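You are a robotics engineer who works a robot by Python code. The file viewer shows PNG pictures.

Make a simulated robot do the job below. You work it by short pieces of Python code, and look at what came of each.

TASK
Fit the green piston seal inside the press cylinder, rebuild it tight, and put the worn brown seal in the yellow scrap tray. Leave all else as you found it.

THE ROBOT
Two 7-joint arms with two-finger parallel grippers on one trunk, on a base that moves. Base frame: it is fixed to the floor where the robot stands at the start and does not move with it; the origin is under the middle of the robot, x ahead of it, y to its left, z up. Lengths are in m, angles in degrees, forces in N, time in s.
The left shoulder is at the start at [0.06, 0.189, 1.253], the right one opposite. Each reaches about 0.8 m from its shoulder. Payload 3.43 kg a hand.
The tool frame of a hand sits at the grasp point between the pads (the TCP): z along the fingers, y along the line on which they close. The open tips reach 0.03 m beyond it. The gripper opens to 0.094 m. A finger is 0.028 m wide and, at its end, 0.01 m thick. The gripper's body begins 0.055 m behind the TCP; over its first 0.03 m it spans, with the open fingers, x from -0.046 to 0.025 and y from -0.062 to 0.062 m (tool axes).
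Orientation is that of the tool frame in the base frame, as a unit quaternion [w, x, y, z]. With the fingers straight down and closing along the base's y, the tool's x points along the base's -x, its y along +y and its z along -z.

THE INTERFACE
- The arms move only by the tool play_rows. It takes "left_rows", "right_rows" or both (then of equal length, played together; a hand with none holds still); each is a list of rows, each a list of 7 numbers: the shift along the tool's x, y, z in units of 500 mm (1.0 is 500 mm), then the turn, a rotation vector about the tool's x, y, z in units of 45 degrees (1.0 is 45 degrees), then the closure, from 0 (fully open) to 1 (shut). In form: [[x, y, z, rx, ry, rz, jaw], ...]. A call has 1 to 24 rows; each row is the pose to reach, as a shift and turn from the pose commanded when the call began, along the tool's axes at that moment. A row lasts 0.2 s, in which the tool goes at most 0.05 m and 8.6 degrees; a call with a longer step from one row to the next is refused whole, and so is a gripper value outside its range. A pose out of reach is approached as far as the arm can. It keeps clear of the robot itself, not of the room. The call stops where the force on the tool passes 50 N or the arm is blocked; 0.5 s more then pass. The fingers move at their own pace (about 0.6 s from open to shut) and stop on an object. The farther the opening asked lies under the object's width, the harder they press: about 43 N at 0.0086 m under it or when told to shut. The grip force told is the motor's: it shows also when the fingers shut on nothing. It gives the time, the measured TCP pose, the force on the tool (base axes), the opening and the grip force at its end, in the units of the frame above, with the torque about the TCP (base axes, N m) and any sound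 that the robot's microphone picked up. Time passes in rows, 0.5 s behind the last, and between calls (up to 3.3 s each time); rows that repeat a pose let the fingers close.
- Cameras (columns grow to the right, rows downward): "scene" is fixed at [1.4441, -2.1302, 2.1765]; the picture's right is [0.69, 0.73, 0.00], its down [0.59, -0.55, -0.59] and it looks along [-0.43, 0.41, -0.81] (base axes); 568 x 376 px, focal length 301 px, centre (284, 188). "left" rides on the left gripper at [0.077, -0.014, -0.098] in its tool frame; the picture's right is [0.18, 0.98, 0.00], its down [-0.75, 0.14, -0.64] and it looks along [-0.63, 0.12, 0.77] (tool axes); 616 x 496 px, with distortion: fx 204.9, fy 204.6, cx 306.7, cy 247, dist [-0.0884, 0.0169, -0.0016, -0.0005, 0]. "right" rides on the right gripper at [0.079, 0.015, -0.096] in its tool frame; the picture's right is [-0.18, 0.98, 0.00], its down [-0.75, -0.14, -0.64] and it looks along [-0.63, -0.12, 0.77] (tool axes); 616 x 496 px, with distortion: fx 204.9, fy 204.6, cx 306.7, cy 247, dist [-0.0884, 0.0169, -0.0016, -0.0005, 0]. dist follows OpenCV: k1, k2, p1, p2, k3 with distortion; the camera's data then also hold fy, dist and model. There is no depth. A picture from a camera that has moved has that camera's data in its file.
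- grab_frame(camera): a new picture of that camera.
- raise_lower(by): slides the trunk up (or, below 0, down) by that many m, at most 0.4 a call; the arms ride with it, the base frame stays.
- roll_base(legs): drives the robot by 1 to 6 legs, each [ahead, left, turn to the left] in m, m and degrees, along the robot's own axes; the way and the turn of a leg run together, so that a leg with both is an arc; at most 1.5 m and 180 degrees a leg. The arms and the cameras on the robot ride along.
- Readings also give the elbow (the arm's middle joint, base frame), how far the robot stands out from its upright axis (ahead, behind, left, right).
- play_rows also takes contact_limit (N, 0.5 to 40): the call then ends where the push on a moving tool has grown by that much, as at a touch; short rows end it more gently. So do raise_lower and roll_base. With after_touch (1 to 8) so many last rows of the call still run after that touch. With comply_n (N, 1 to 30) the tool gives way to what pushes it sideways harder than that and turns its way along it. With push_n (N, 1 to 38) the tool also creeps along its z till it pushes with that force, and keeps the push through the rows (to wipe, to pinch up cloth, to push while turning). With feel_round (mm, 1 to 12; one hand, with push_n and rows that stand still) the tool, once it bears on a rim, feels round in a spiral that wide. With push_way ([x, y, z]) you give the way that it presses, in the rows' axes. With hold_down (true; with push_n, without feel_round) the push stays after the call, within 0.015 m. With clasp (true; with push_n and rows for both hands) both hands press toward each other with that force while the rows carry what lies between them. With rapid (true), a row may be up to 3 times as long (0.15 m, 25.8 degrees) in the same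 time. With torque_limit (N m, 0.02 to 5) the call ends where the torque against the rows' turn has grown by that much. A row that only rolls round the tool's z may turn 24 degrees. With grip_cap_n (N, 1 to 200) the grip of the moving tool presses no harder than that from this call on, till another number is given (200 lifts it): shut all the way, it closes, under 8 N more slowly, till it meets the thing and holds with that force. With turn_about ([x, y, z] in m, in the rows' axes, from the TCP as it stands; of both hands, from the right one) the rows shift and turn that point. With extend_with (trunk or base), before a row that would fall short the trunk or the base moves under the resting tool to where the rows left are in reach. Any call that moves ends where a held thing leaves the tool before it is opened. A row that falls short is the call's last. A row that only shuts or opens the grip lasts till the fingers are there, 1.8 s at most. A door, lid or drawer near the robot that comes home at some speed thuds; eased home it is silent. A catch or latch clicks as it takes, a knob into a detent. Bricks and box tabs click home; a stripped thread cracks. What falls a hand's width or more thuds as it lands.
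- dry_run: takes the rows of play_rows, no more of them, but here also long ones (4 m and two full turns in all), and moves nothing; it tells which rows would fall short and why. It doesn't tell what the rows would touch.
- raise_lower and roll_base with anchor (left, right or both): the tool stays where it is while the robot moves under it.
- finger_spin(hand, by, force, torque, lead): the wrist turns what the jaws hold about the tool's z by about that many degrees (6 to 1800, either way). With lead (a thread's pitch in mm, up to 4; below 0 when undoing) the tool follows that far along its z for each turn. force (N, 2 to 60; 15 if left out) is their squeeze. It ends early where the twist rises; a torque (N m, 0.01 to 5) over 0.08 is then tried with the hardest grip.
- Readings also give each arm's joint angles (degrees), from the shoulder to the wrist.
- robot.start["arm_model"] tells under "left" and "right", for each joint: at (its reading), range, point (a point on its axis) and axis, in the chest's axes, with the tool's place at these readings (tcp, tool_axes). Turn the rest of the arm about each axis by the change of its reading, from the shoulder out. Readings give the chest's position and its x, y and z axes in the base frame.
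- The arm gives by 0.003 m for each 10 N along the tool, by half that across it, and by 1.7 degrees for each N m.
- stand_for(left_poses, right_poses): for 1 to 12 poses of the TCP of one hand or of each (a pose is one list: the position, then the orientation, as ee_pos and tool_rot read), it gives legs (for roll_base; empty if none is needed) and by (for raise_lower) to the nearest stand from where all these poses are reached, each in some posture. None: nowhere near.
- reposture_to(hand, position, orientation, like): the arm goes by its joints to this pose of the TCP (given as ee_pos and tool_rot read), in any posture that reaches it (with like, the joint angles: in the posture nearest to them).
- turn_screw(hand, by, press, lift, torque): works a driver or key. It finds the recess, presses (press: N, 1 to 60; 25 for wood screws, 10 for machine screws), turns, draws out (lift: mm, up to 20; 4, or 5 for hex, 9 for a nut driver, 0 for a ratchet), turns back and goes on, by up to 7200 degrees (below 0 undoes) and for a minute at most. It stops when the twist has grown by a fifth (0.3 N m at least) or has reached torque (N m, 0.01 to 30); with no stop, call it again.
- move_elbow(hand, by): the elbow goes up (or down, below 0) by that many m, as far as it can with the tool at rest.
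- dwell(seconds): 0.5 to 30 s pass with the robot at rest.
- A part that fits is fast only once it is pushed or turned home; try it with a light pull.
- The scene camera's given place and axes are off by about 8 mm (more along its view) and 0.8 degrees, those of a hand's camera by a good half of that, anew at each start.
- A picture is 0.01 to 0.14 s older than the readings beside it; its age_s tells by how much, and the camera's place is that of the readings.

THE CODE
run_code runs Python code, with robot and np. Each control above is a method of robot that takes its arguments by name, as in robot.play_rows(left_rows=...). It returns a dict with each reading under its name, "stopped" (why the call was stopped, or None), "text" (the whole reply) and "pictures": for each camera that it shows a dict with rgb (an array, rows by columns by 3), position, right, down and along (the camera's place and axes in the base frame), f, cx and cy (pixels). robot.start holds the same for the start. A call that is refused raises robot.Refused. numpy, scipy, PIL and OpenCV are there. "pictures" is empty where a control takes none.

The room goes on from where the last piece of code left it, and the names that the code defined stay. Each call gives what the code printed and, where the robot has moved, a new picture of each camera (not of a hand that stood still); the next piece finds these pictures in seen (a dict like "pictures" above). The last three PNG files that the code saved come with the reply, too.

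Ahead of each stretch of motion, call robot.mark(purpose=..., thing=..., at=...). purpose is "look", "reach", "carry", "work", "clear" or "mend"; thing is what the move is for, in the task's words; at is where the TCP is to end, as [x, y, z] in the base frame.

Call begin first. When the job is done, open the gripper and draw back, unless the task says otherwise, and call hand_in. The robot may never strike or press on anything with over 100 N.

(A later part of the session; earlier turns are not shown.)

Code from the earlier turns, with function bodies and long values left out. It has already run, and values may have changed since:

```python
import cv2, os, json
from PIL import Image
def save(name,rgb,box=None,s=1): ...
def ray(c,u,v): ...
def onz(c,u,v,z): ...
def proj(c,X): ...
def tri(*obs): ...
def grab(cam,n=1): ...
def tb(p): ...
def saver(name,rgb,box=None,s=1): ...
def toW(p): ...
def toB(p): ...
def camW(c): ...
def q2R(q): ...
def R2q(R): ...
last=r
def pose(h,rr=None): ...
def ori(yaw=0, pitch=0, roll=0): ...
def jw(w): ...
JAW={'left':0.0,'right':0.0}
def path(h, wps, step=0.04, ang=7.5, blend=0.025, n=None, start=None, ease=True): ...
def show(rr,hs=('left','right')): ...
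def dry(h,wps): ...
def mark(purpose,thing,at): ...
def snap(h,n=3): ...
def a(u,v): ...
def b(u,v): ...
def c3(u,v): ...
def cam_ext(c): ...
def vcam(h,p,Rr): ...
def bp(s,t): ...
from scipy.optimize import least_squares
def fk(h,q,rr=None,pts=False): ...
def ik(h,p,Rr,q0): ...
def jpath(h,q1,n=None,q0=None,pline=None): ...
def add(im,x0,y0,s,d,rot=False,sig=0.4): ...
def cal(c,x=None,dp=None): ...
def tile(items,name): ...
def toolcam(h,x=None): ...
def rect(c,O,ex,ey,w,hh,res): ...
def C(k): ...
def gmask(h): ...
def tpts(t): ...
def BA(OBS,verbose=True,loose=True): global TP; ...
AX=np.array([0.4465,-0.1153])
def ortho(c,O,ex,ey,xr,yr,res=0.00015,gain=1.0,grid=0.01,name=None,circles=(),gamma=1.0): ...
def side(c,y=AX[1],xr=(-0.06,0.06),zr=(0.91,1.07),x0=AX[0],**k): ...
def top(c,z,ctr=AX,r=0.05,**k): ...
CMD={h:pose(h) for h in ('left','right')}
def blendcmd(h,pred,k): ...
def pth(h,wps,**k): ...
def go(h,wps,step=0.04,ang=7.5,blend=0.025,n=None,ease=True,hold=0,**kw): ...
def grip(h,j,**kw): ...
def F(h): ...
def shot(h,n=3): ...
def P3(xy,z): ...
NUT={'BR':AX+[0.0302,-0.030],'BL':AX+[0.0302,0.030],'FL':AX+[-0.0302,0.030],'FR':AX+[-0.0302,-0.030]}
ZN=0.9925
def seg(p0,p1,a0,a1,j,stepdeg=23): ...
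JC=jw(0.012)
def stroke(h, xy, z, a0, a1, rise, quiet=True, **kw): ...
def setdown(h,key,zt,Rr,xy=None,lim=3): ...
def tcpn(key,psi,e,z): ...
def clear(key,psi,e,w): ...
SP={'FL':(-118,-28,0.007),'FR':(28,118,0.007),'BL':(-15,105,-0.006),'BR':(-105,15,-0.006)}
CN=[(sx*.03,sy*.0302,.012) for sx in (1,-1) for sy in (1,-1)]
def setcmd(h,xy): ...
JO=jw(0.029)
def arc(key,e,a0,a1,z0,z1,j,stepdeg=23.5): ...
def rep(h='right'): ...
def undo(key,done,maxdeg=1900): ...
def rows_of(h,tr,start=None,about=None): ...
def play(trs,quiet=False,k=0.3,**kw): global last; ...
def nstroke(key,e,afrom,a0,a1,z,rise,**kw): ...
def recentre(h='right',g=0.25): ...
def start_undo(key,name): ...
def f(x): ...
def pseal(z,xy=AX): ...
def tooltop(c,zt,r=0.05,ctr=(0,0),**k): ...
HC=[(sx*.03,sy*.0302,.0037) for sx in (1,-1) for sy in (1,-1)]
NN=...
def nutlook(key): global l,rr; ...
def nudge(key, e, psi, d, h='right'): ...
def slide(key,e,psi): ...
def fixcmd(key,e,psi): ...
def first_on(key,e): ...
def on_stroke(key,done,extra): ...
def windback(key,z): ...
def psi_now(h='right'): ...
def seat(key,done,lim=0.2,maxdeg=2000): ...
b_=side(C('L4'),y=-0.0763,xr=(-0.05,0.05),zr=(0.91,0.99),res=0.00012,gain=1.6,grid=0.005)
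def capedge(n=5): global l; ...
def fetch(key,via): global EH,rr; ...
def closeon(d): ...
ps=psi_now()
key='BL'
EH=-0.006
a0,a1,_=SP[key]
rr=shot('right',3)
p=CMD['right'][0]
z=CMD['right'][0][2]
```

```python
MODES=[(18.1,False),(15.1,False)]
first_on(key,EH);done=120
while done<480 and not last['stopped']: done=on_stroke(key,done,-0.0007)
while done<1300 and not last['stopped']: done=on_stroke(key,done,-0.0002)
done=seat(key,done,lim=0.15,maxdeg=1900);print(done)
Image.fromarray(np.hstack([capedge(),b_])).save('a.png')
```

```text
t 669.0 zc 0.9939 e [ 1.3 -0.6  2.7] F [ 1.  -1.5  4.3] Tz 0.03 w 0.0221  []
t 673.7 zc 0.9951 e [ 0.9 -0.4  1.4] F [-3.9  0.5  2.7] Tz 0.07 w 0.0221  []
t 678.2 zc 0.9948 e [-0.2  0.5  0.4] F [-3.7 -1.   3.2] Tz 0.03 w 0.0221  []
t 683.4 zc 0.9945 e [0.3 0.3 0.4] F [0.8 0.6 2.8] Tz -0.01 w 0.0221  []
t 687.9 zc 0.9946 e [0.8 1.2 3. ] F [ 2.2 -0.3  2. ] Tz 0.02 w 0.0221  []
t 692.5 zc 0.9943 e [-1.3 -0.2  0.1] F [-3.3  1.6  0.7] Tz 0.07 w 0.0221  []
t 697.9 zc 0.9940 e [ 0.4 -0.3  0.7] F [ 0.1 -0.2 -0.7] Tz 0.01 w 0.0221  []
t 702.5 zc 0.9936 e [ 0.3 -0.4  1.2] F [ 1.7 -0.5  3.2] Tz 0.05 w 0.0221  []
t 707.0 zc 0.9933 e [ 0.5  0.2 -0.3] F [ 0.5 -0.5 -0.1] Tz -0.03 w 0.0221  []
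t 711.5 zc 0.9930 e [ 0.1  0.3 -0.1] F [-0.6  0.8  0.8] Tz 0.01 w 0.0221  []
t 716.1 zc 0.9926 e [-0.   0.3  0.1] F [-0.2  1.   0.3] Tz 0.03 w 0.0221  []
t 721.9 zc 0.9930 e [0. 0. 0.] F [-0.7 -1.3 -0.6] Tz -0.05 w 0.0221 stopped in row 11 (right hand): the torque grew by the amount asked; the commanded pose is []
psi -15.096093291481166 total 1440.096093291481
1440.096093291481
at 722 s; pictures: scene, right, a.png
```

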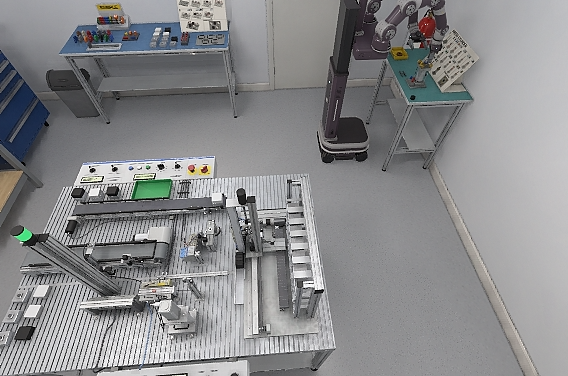

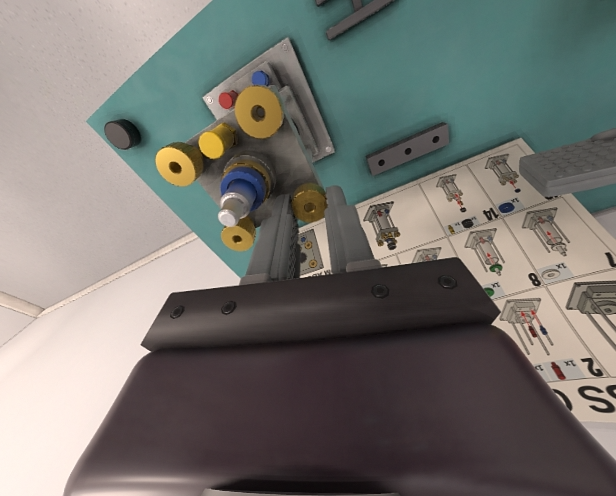

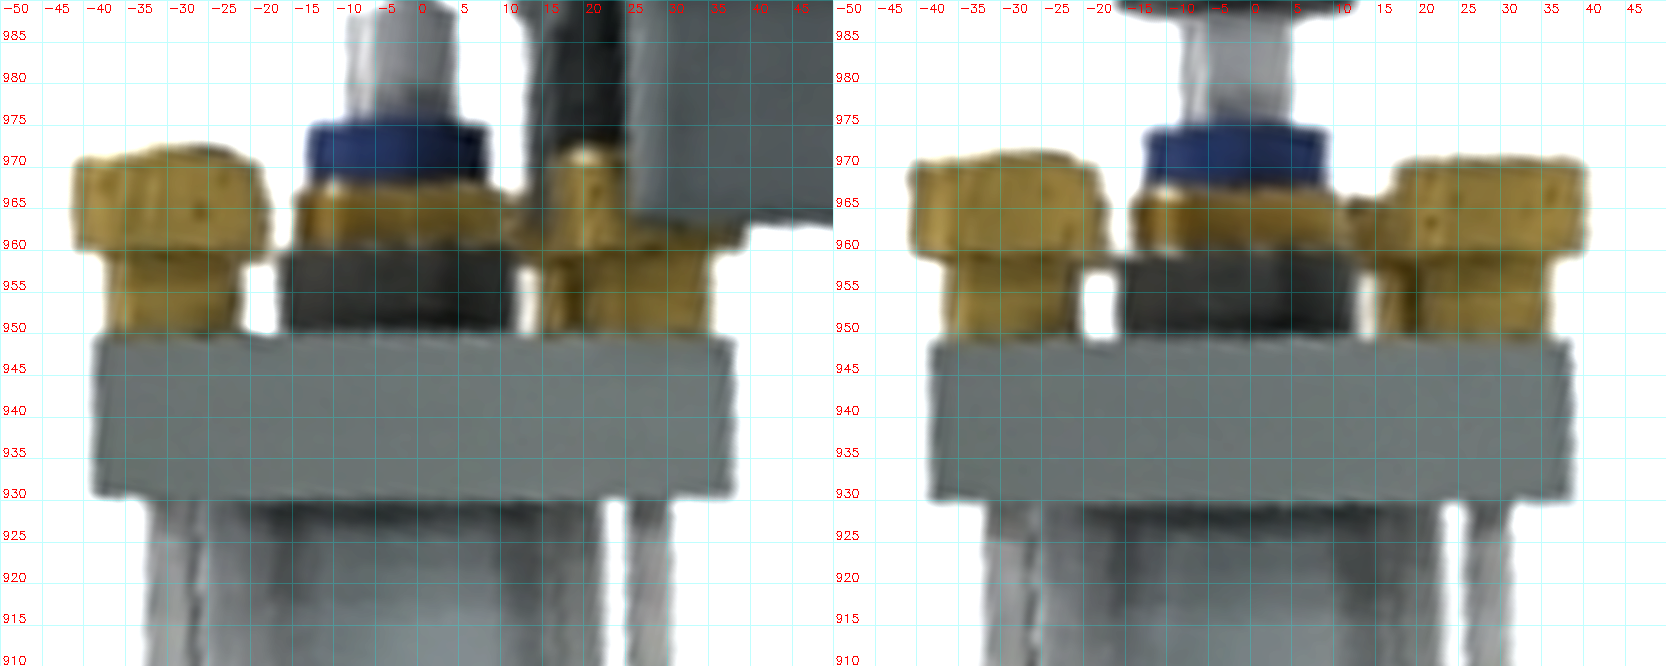

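```python
def regrip(key,psi,z=ZN-0.0003):
    e=SP[key][2];h='right';af=psi_now();p=tcpn(key,af,e,CMD[h][0][2])
    CMD[h]=(CMD[h][0],CMD[h][1])
    t=[(p,ori(af),JO)]+arc(key,e,af,psi,p[2],z,JO,15.1)+[(tcpn(key,psi,e,z),ori(psi),JO),(tcpn(key,psi,e,z),ori(psi),JC)]
    play({h:t},quiet=True,k=0.0);rep()
def twist(key,p0,p1,lim,sd=4):
    e=SP[key][2];z=CMD['right'][0][2]
    play({'right':arc(key,e,p0,p1,z,z,JC,sd)},quiet=True,k=0.0,torque_limit=lim);rep();print('psi',round(psi_now(),1))
ps=psi_now();CMD['right']=(tcpn(key,ps,SP[key][2],CMD['right'][0][2]),ori(ps))
regrip(key,60)
r0=shot('right',3)
twist(key,60,44,0.55)
r1=shot('right',3)
Image.fromarray(np.hstack([top(c,0.9715,ctr=NUT[key],r=0.02,res=0.00007,gain=1.6) for c in (r0,r1)])).save('a.png')
```

```text
t 724.3 zc 0.9922 e [-0.4 -0.2 -0.5] F [ 0.7 -0.4  0.1] Tz 0.02 w 0.0229  []
t 725.6 zc 0.9922 e [-0.9 -0.3 -0.2] F [ 0.3 -1.6  0.3] Tz 0.29 w 0.0229  []
psi 44.9
at 726 s; pictures: scene, right, a.png
```

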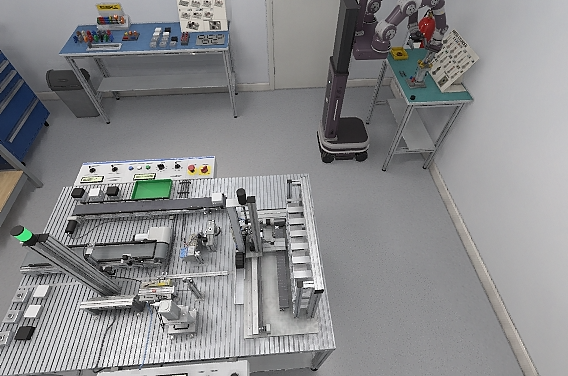

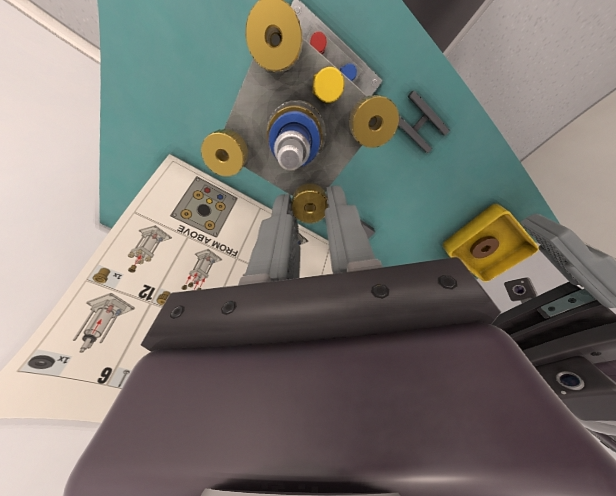

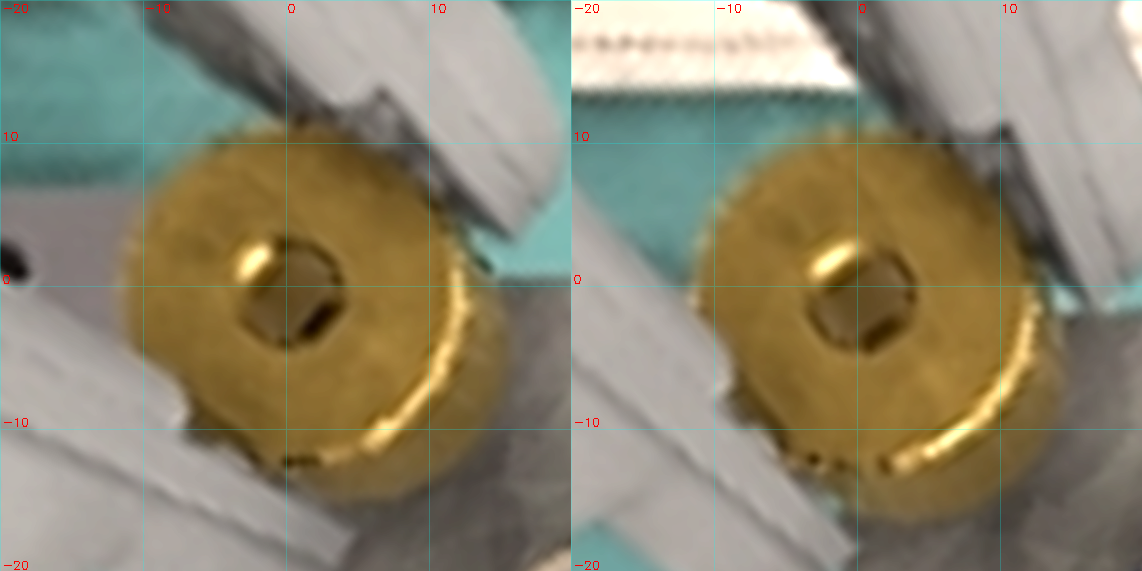

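```python
twist(key,44,28,0.4)
r2=shot('right',4)
Image.fromarray(np.hstack([top(c,0.9715,ctr=NUT[key],r=0.02,res=0.00007,gain=1.6) for c in (r1,r2)])).save('a.png')
```

```text
t 726.6 zc 0.9922 e [-1.8 -0.4  0.2] F [-0.6 -0.1  0.7] Tz 0.23 w 0.0226  []
psi 29.0
at 727 s; pictures: scene, right, a.png
```

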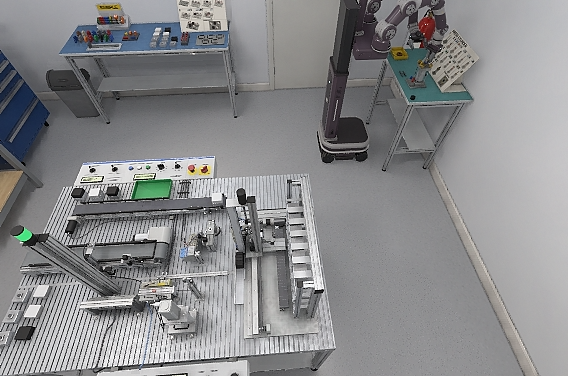

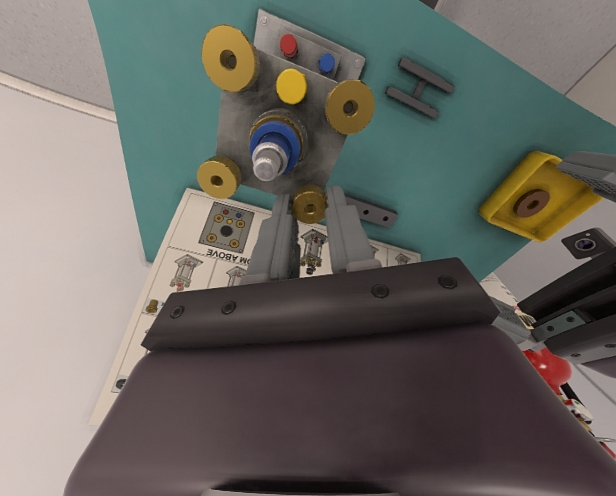

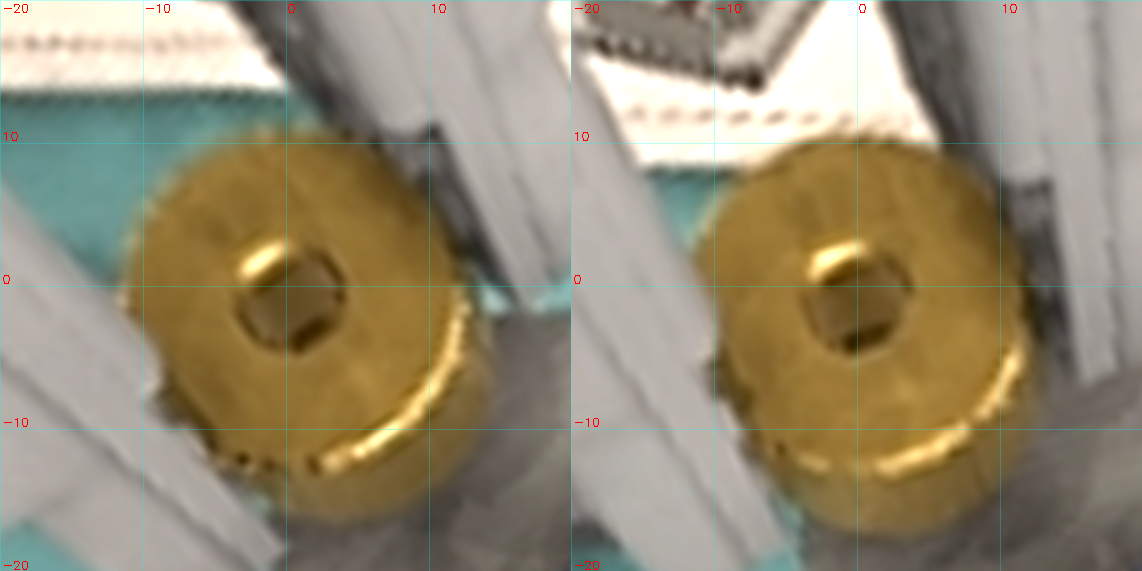

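```python
twist(key,28,-12,0.35,sd=5)
r3=shot('right',4)
Image.fromarray(np.hstack([top(c,0.9715,ctr=NUT[key],r=0.02,res=0.00007,gain=1.6) for c in (r2,r3)])).save('a.png')
Image.fromarray(np.hstack([capedge(),b_])).save('b.png')
```

```text
t 729.4 zc 0.9922 e [-0.3  1.6 -1.3] F [-1.2  0.8  0.4] Tz 0.09 w 0.0225  []
psi -11.7
at 729 s; pictures: scene, right, a.png, b.png
```

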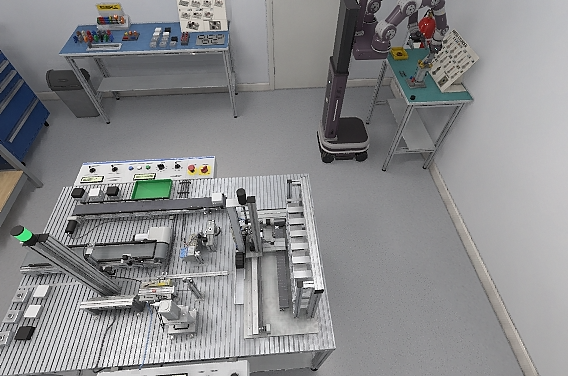

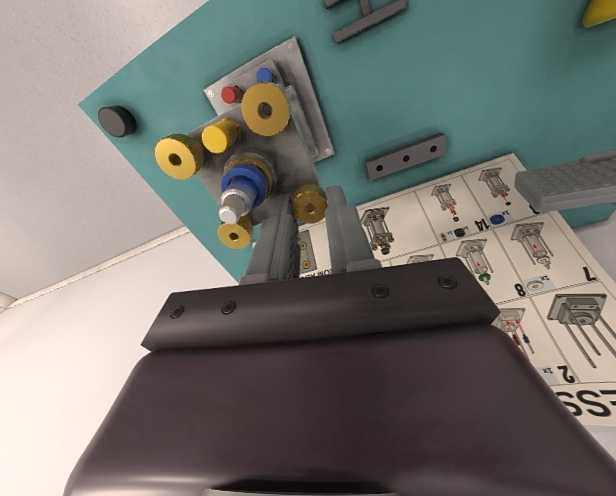

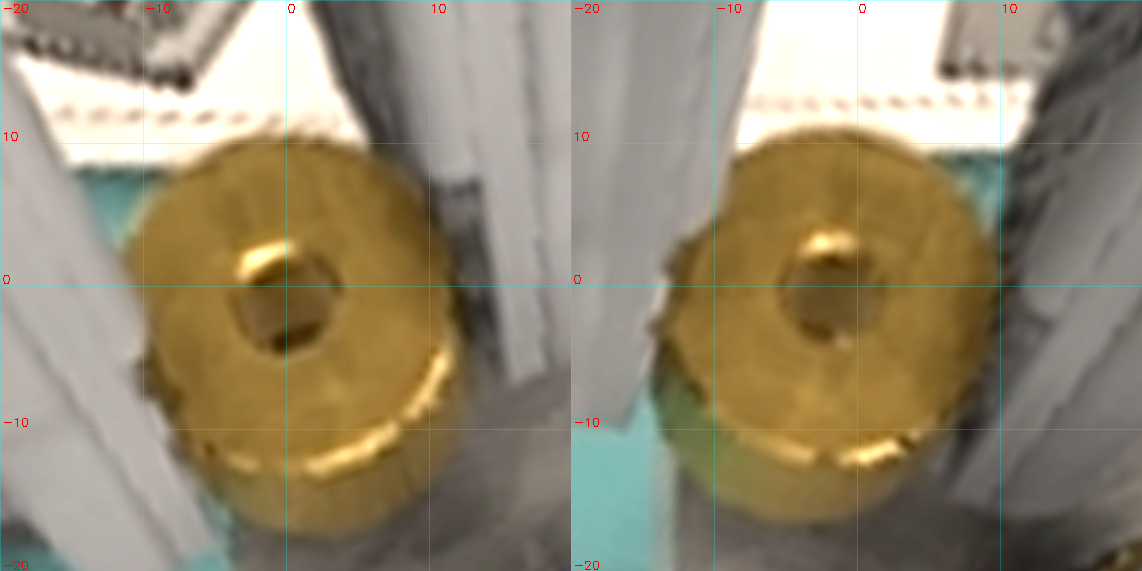

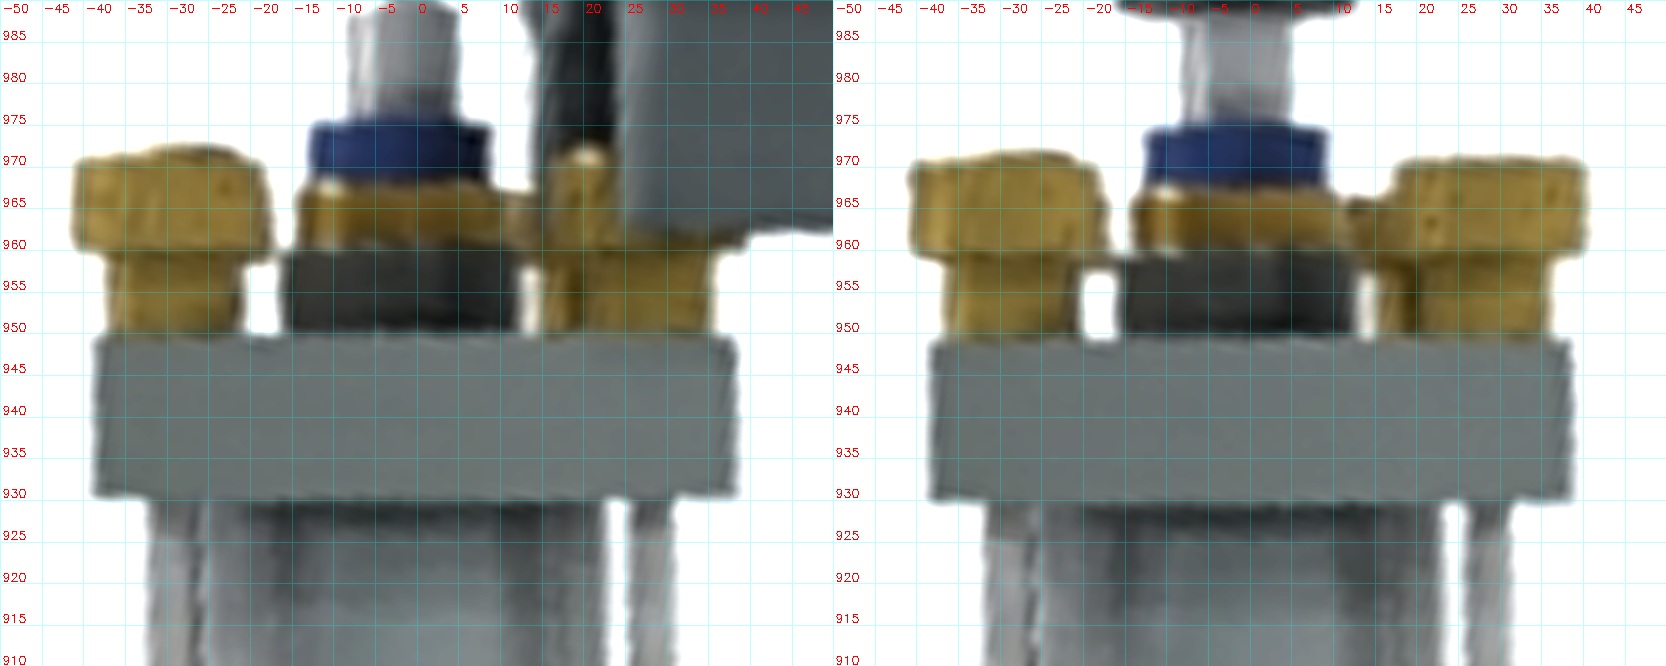

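```python
from scipy.ndimage import gaussian_filter1d
def prof(c,y,x0,x1,z0,z1):
    im,_=rect(c,np.array([AX[0]+x0,y,z0]),np.array([1.,0,0]),np.array([0,0,1.]),int((x1-x0)/0.00005),int((z1-z0)/0.00005),0.00005)
    return im.astype(float).mean((1,2))
def edge(c,y,x0,x1,z,sgn,w=0.003):
    p=gaussian_filter1d(prof(c,y,x0,x1,z-w,z+w),6);g=np.gradient(p)*sgn;g=np.maximum(g-0.5*g.max(),0)
    return (z-w+0.00005*(np.arange(len(g))*g).sum()/g.sum())*1000
def heights(c):
    bs=[edge(c,-0.0763,a_,b2,0.8275,+1) for a_,b2 in ((-0.025,-0.012),(0.012,0.025))]
    cp=[edge(c,-0.0763,a_,b2,0.930,-1) for a_,b2 in ((-0.038,-0.034),(0.033,0.037))]
    nt=[edge(c,-0.0763,a_,b2,0.9712,+1) for a_,b2 in ((-0.038,-0.034),(0.032,0.037))]
    b0=np.mean(bs);return np.round(bs,2),np.round(np.array(cp)-b0,2),np.round(np.array(nt)-b0,2)
l=shot('left',8)
print(heights(C('L4')),heights(l))
a_=side(l,y=-0.0763,xr=(-0.05,0.05),zr=(0.81,0.99),res=0.00016,gain=1.6)
c_=side(C('L4'),y=-0.0763,xr=(-0.05,0.05),zr=(0.81,0.99),res=0.00016,gain=1.6)
Image.fromarray(np.hstack([a_,c_])).save('a.png')
```

```text
(array([827.93, 827.65]), array([101.87, 101.79]), array([143.22, 143.45])) (array([828.46, 828.17]), array([101.81, 101.83]), array([143.27, 142.77]))
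at 729 s; pictures: a.png
```

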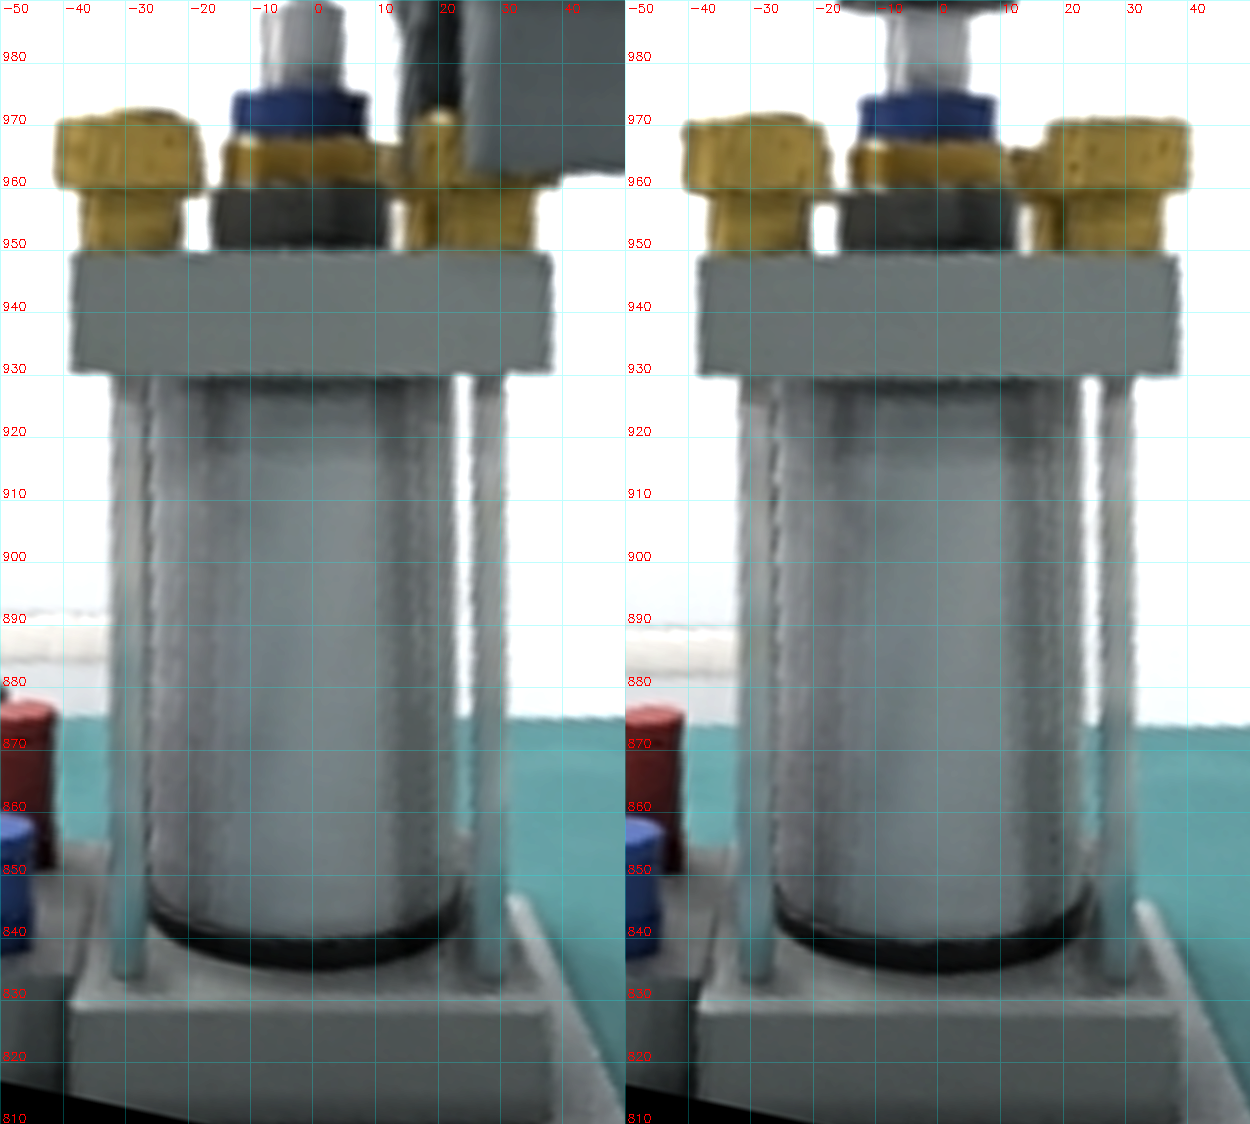

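```python
CMD['right']=(CMD['right'][0],ori(-12))
regrip(key,60)
r4=shot('right',8)
def enh(c,key,r=0.015):
    im=top(c,0.9715,ctr=NUT[key],r=r,res=0.00006,grid=1).astype(float)
    g=im.mean(2);g=g-cv2.GaussianBlur(g,(0,0),40)
    return np.clip(128+g*9,0,255).astype(np.uint8)
Image.fromarray(np.hstack([enh(c,key) for c in (r0,r4,r2)])).save('a.png')
```

```text
t 731.6 zc 0.9922 e [ 0.5 -0.4  1.1] F [ 0.1 -2.   0.7] Tz 0.06 w 0.0227  []
at 732 s; pictures: scene, right, a.png
```

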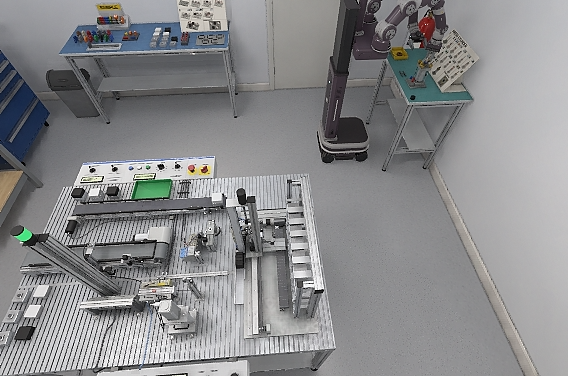

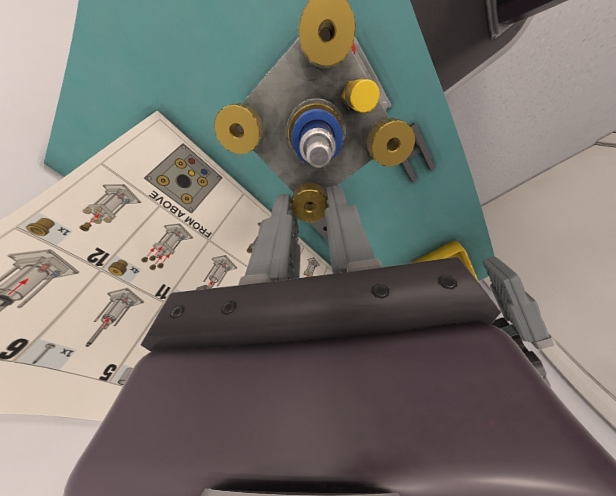

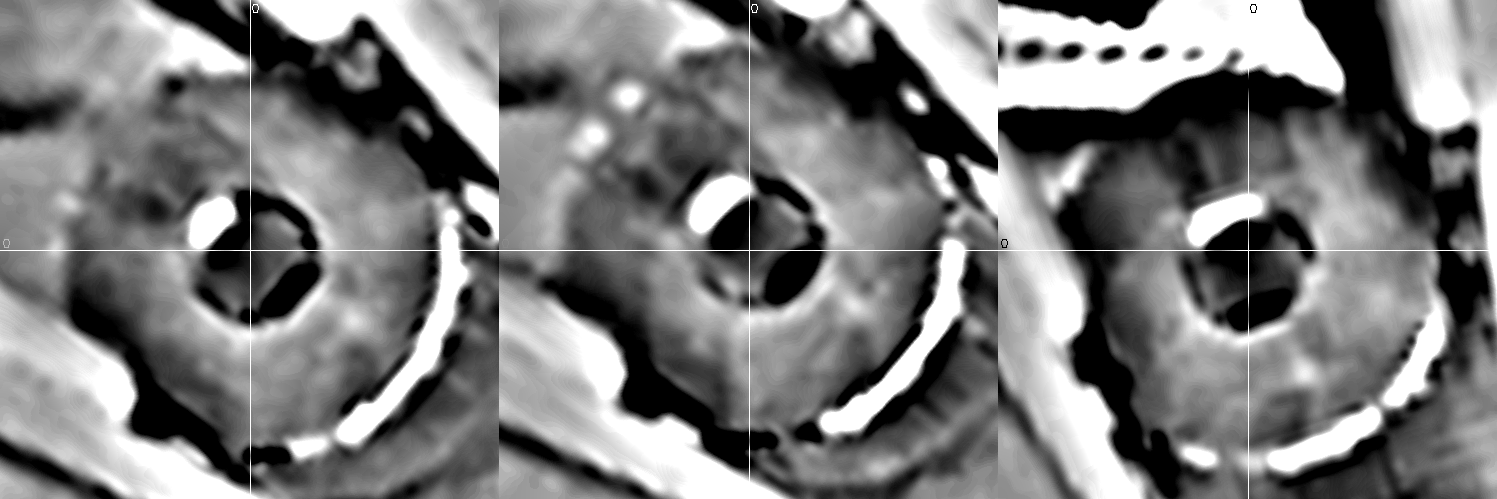

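```python
def twist_t(key,p0,p1,lim,sd):
    twist(key,p0,p1,lim,sd);print(last['stopped'],last['right_finger_force'])
print(psi_now())
twist_t(key,60,45,0.33,1.5)
```

```text
60.62253492187539
t 734.7 zc 0.9922 e [0.7 0.7 0.6] F [ 1.9 -0.1  2.3] Tz 0.16 w 0.0223  []
psi 45.8
None 42.9
at 735 s; pictures: scene, right
```

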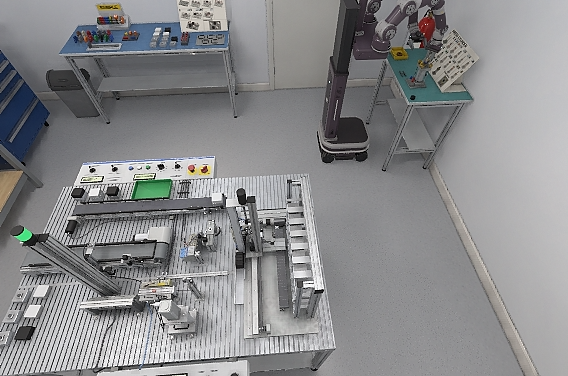

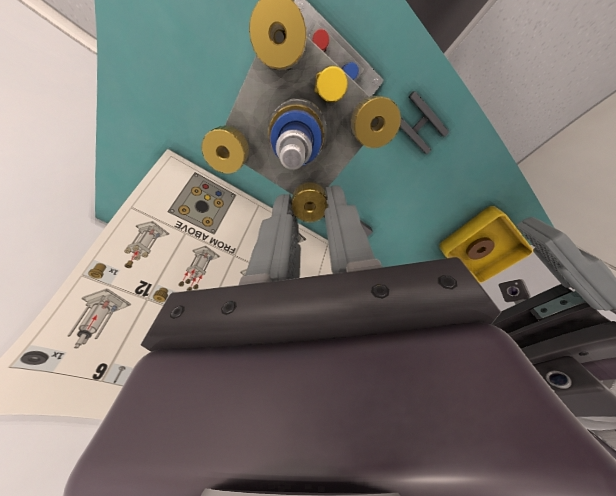

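```python
def hop(kfrom,key,psi,stop=True):
    e=SP[key][2];p,Rr=CMD['right']
    mark('reach',NN[key],tcpn(key,psi,e,ZN))
    play({'right':[(p,Rr,JO)]+pth('right',[(P3(p,1.045),Rr,JO),(tcpn(key,psi,e,1.045),ori(psi),JO),(tcpn(key,psi,e,1.016),ori(psi),JO)],blend=0.01,ang=8,step=0.03)},k=0.4,quiet=True);rep()
JAW['right']=JO
hop('BL','BR',15);key='BR'
l=shot('left',8);print(heights(C('L4')),heights(l))
Image.fromarray(np.hstack([capedge(),b_])).save('a.png')
rr=shot('right');top(rr,0.9715,name='b.png',res=0.00012,circles=CN);
```

```text
t 737.0 zc 1.0160 e [ 0.2 -0.1  0.1] F [ 0.2  0.1 -0.5] Tz 0.0 w 0.0287  []
(array([827.93, 827.65]), array([101.87, 101.79]), array([143.22, 143.45])) (array([828.84, 828.46]), array([101.74, 101.73]), array([143.12, 143.07]))
at 737 s; pictures: scene, right, a.png, b.png
```

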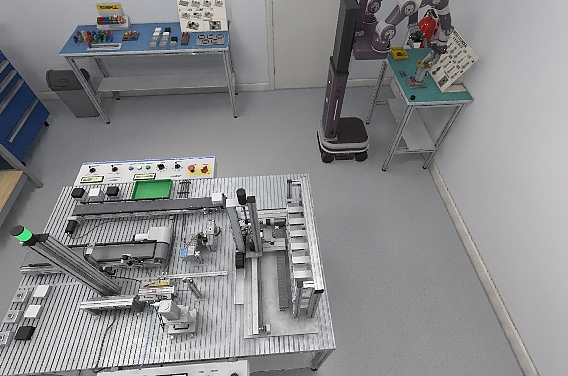

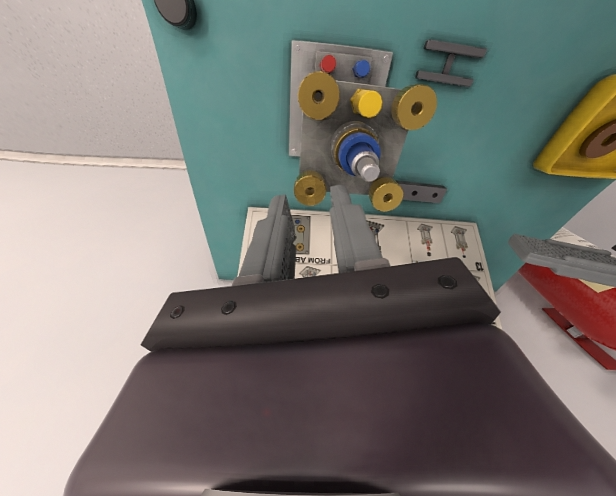

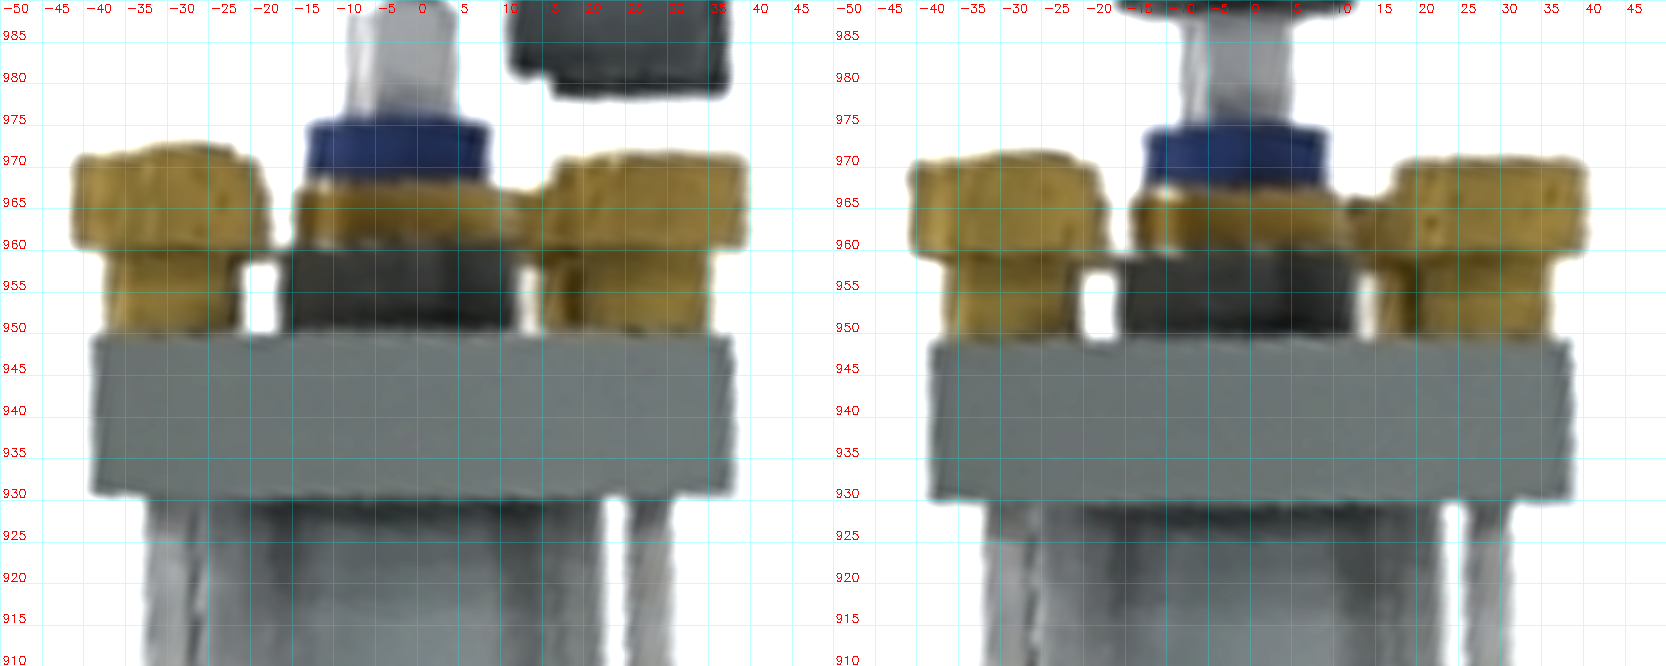

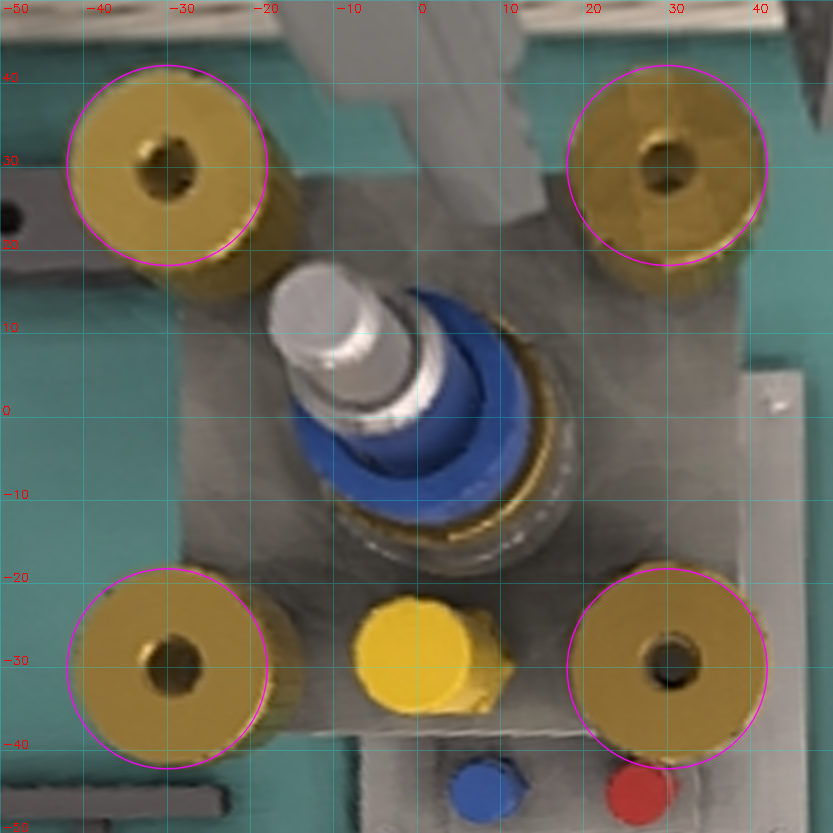

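```python
from scipy.ndimage import shift as ndshift, gaussian_filter, map_coordinates
def patchshift(c0,c1,y,xr,zr,res=0.0001):
    m=0.003
    def g(c):
        im,_=rect(c,np.array([AX[0]+xr[0]-m,y,zr[0]-m]),np.array([1.,0,0]),np.array([0,0,1.]),int((xr[1]-xr[0]+2*m)/res),int((zr[1]-zr[0]+2*m)/res),res)
        return gaussian_filter(im[...,2].astype(float),8)
    A_,B_=g(c0),g(c1);k=int(m/res);jj,ii=np.mgrid[k:A_.shape[0]-k:2,k:A_.shape[1]-k:2]
    def f(p): return (p[2]*map_coordinates(B_,[jj+p[1],ii+p[0]],order=1,mode='nearest')+p[3]-A_[jj,ii]).ravel()
    s=least_squares(f,[0.3,0.3,1,0],diff_step=None,x_scale=[1,1,.01,1]);return (s.x[:2]*res*1000).round(2)
def cmp(c1,c0=None):
    c0=c0 or C('L4')
    for nm,y,xr,zr in [('base L',-0.0763,(-0.04,-0.02),(0.822,0.836)),('base R',-0.0763,(0.02,0.042),(0.822,0.836)),('cap L',-0.0763,(-0.043,-0.034),(0.926,0.953)),('cap R',-0.0763,(0.033,0.043),(0.926,0.953)),
        ('FL',-0.0853,(-0.045,-0.036),(0.956,0.975)),('BL',-0.0853,(0.028,0.046),(0.956,0.975)),('collar',AX[1],(-0.015,-0.007),(0.973,0.982))]:
        print(nm,patchshift(c0,c1,y,xr,zr),end=' | ')
    print()
cmp(l);LB=l
```

```text
base L [-0.9   1.01] | base R [-0.89  0.79] | cap L [-0.56  0.81] | cap R [-0.69  0.69] | FL [-0.61  0.69] | BL [-0.81  0.59] | collar [-0.62  0.6 ] |
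at 737 s; pictures: none, as the robot has not moved
```

```python
def down_grip(key,psi):
    e=SP[key][2]
    go('right',[(tcpn(key,psi,e,ZN),ori(psi),JO)],step=0.008,k=0.0,contact_limit=6,quiet=True);rep()
    if last['stopped']: return False
    mark('work',NN[key],tcpn(key,psi-40,e,ZN))
    grip('right',JC,k=0.0,quiet=True);rep();return True
setcmd('right',pose('right')[0][:2])
if down_grip(key,15):
    twist(key,15,-105,0.15,sd=8)
```

```text
t 738.3 zc 0.9925 e [ 0.7  0.6 -0.3] F [ 1.  -0.5  0.1] Tz 0.01 w 0.0287  []
t 738.9 zc 0.9925 e [ 0.6 -0.6  1. ] F [0.1 1.5 0. ] Tz 0.01 w 0.0221  []
t 740.2 zc 0.9930 e [0. 0. 0.] F [-0.3  0.1  0.7] Tz -0.09 w 0.0221 stopped in row 4 (right hand): the torque grew by the amount asked; the commanded pose is  []
psi -7.6
at 740 s; pictures: scene, right
```

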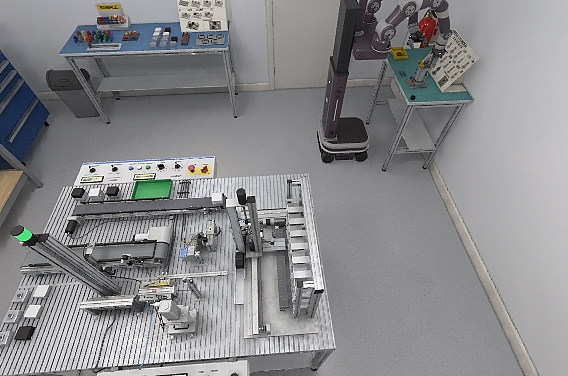

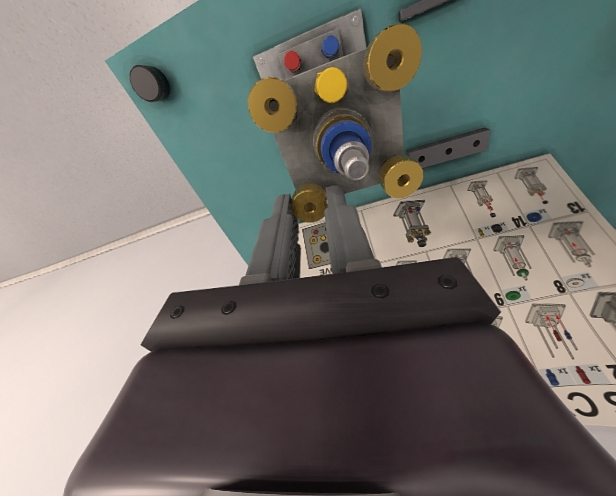

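```python
ps=psi_now();CMD['right']=(tcpn(key,ps,SP[key][2],CMD['right'][0][2]),ori(ps))
twist(key,ps,ps-20,0.8,sd=5)
twist(key,ps-20,ps-45,0.8,sd=5)
JAW['right']=JO
hop('BR','FL',-45);key='FL'
l=shot('left',6);cmp(l)
rr=shot('right');top(rr,0.9715,name='b.png',res=0.00012,circles=CN);
```

```text
t 741.4 zc 0.9930 e [ 1.4  1.1 -0.2] F [0.8 1.7 0.5] Tz 0.39 w 0.0222  []
psi -26.5
t 742.8 zc 0.9930 e [-0.4  1.3  0.6] F [ 0.1  3.3 -0.2] Tz 0.09 w 0.0225  []
psi -52.3
t 745.1 zc 1.0165 e [ 0.7 -0.   0.7] F [-0.3 -0.9  0.2] Tz 0.0 w 0.0292  []
base L [-0.46  1.28] | base R [-0.65  1.13] | cap L [-0.36  1.05] | cap R [-0.54  0.97] | FL [-0.51  0.98] | BL [-0.66  0.93] | collar [-0.41  0.76] |
at 745 s; pictures: scene, right, b.png
```

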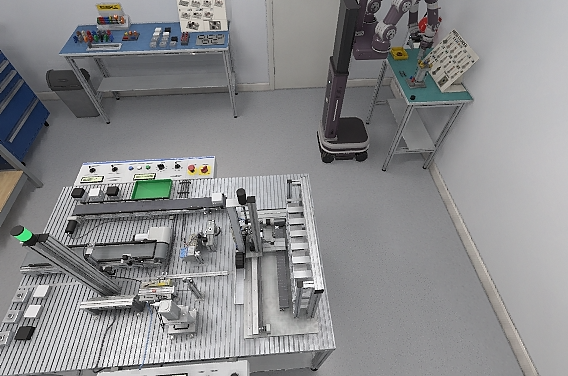

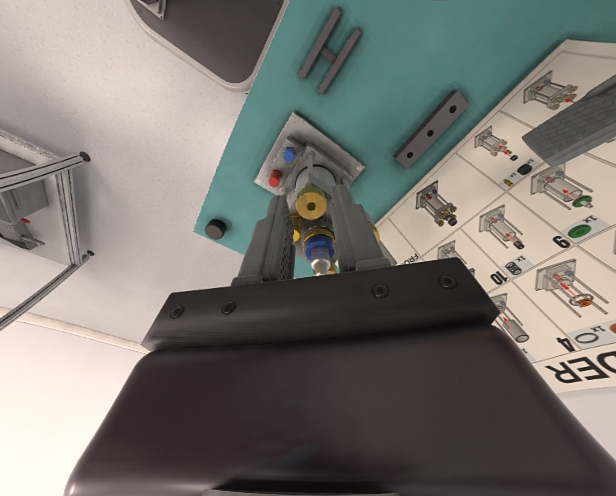

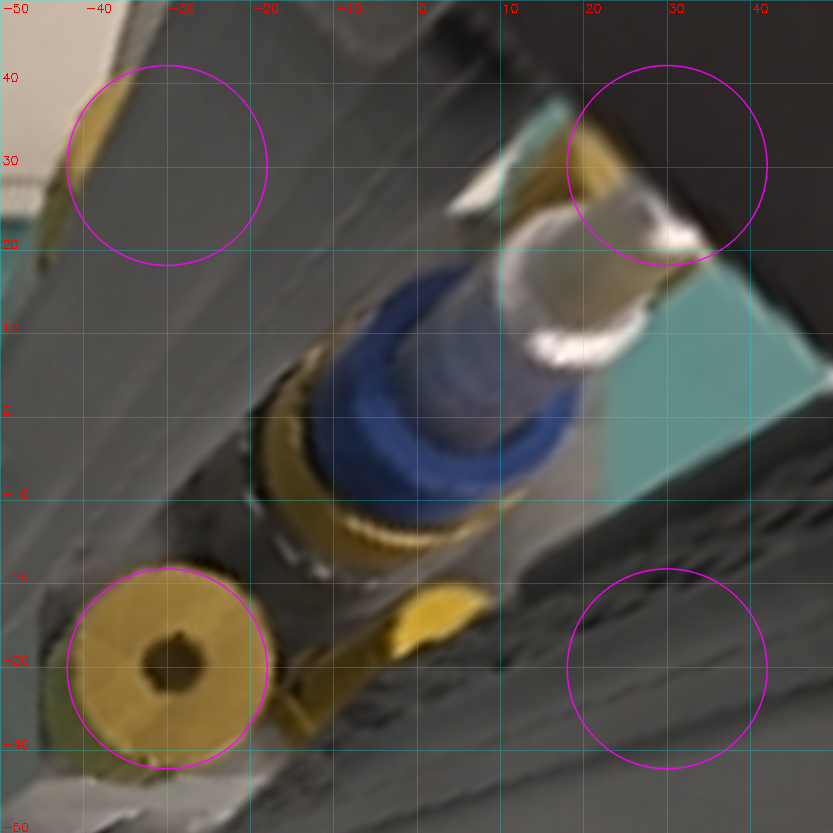

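```python
setcmd('right',pose('right')[0][:2]+[-0.0004,0.0006])
if down_grip('FL',-45):
    twist('FL',-45,-60,0.8,sd=5);twist('FL',-60,-85,0.8,sd=5)
    SP['FR']=(-152,-62,-0.007);JAW['right']=JO
    hop('FL','FR',-85);key='FR'
    l=shot('left',6);cmp(l)
    rr=shot('right');top(rr,0.9715,name='b.png',res=0.00012,circles=CN);
```

```text
t 746.6 zc 0.9925 e [-0.2 -1.7 -1.5] F [-0.2  0.1 -0.2] Tz 0.01 w 0.0292  []
t 747.1 zc 0.9925 e [ 0.5 -0.2 -2.7] F [2.3 2.4 0.6] Tz 0.0 w 0.0225  []
t 748.1 zc 0.9925 e [ 0.2  0.2 -1.5] F [4.3 1.8 0.3] Tz 0.43 w 0.0225  []
psi -59.1
t 749.3 zc 0.9925 e [ 0.9 -0.  -0.8] F [ 3.5  3.  -0.6] Tz 0.13 w 0.0227  []
psi -84.2
t 752.5 zc 1.0154 e [-0.9 -0.4 -0.8] F [ 0.7 -0.2  0.3] Tz 0.02 w 0.0284  []
base L [-0.66  1.24] | base R [-0.79  1.24] | cap L [-0.67  1.03] | cap R [-0.83  0.97] | FL [-0.78  0.87] | BL [-1.    0.89] | collar [-0.29 -0.6 ] |
at 752 s; pictures: scene, right, b.png
```

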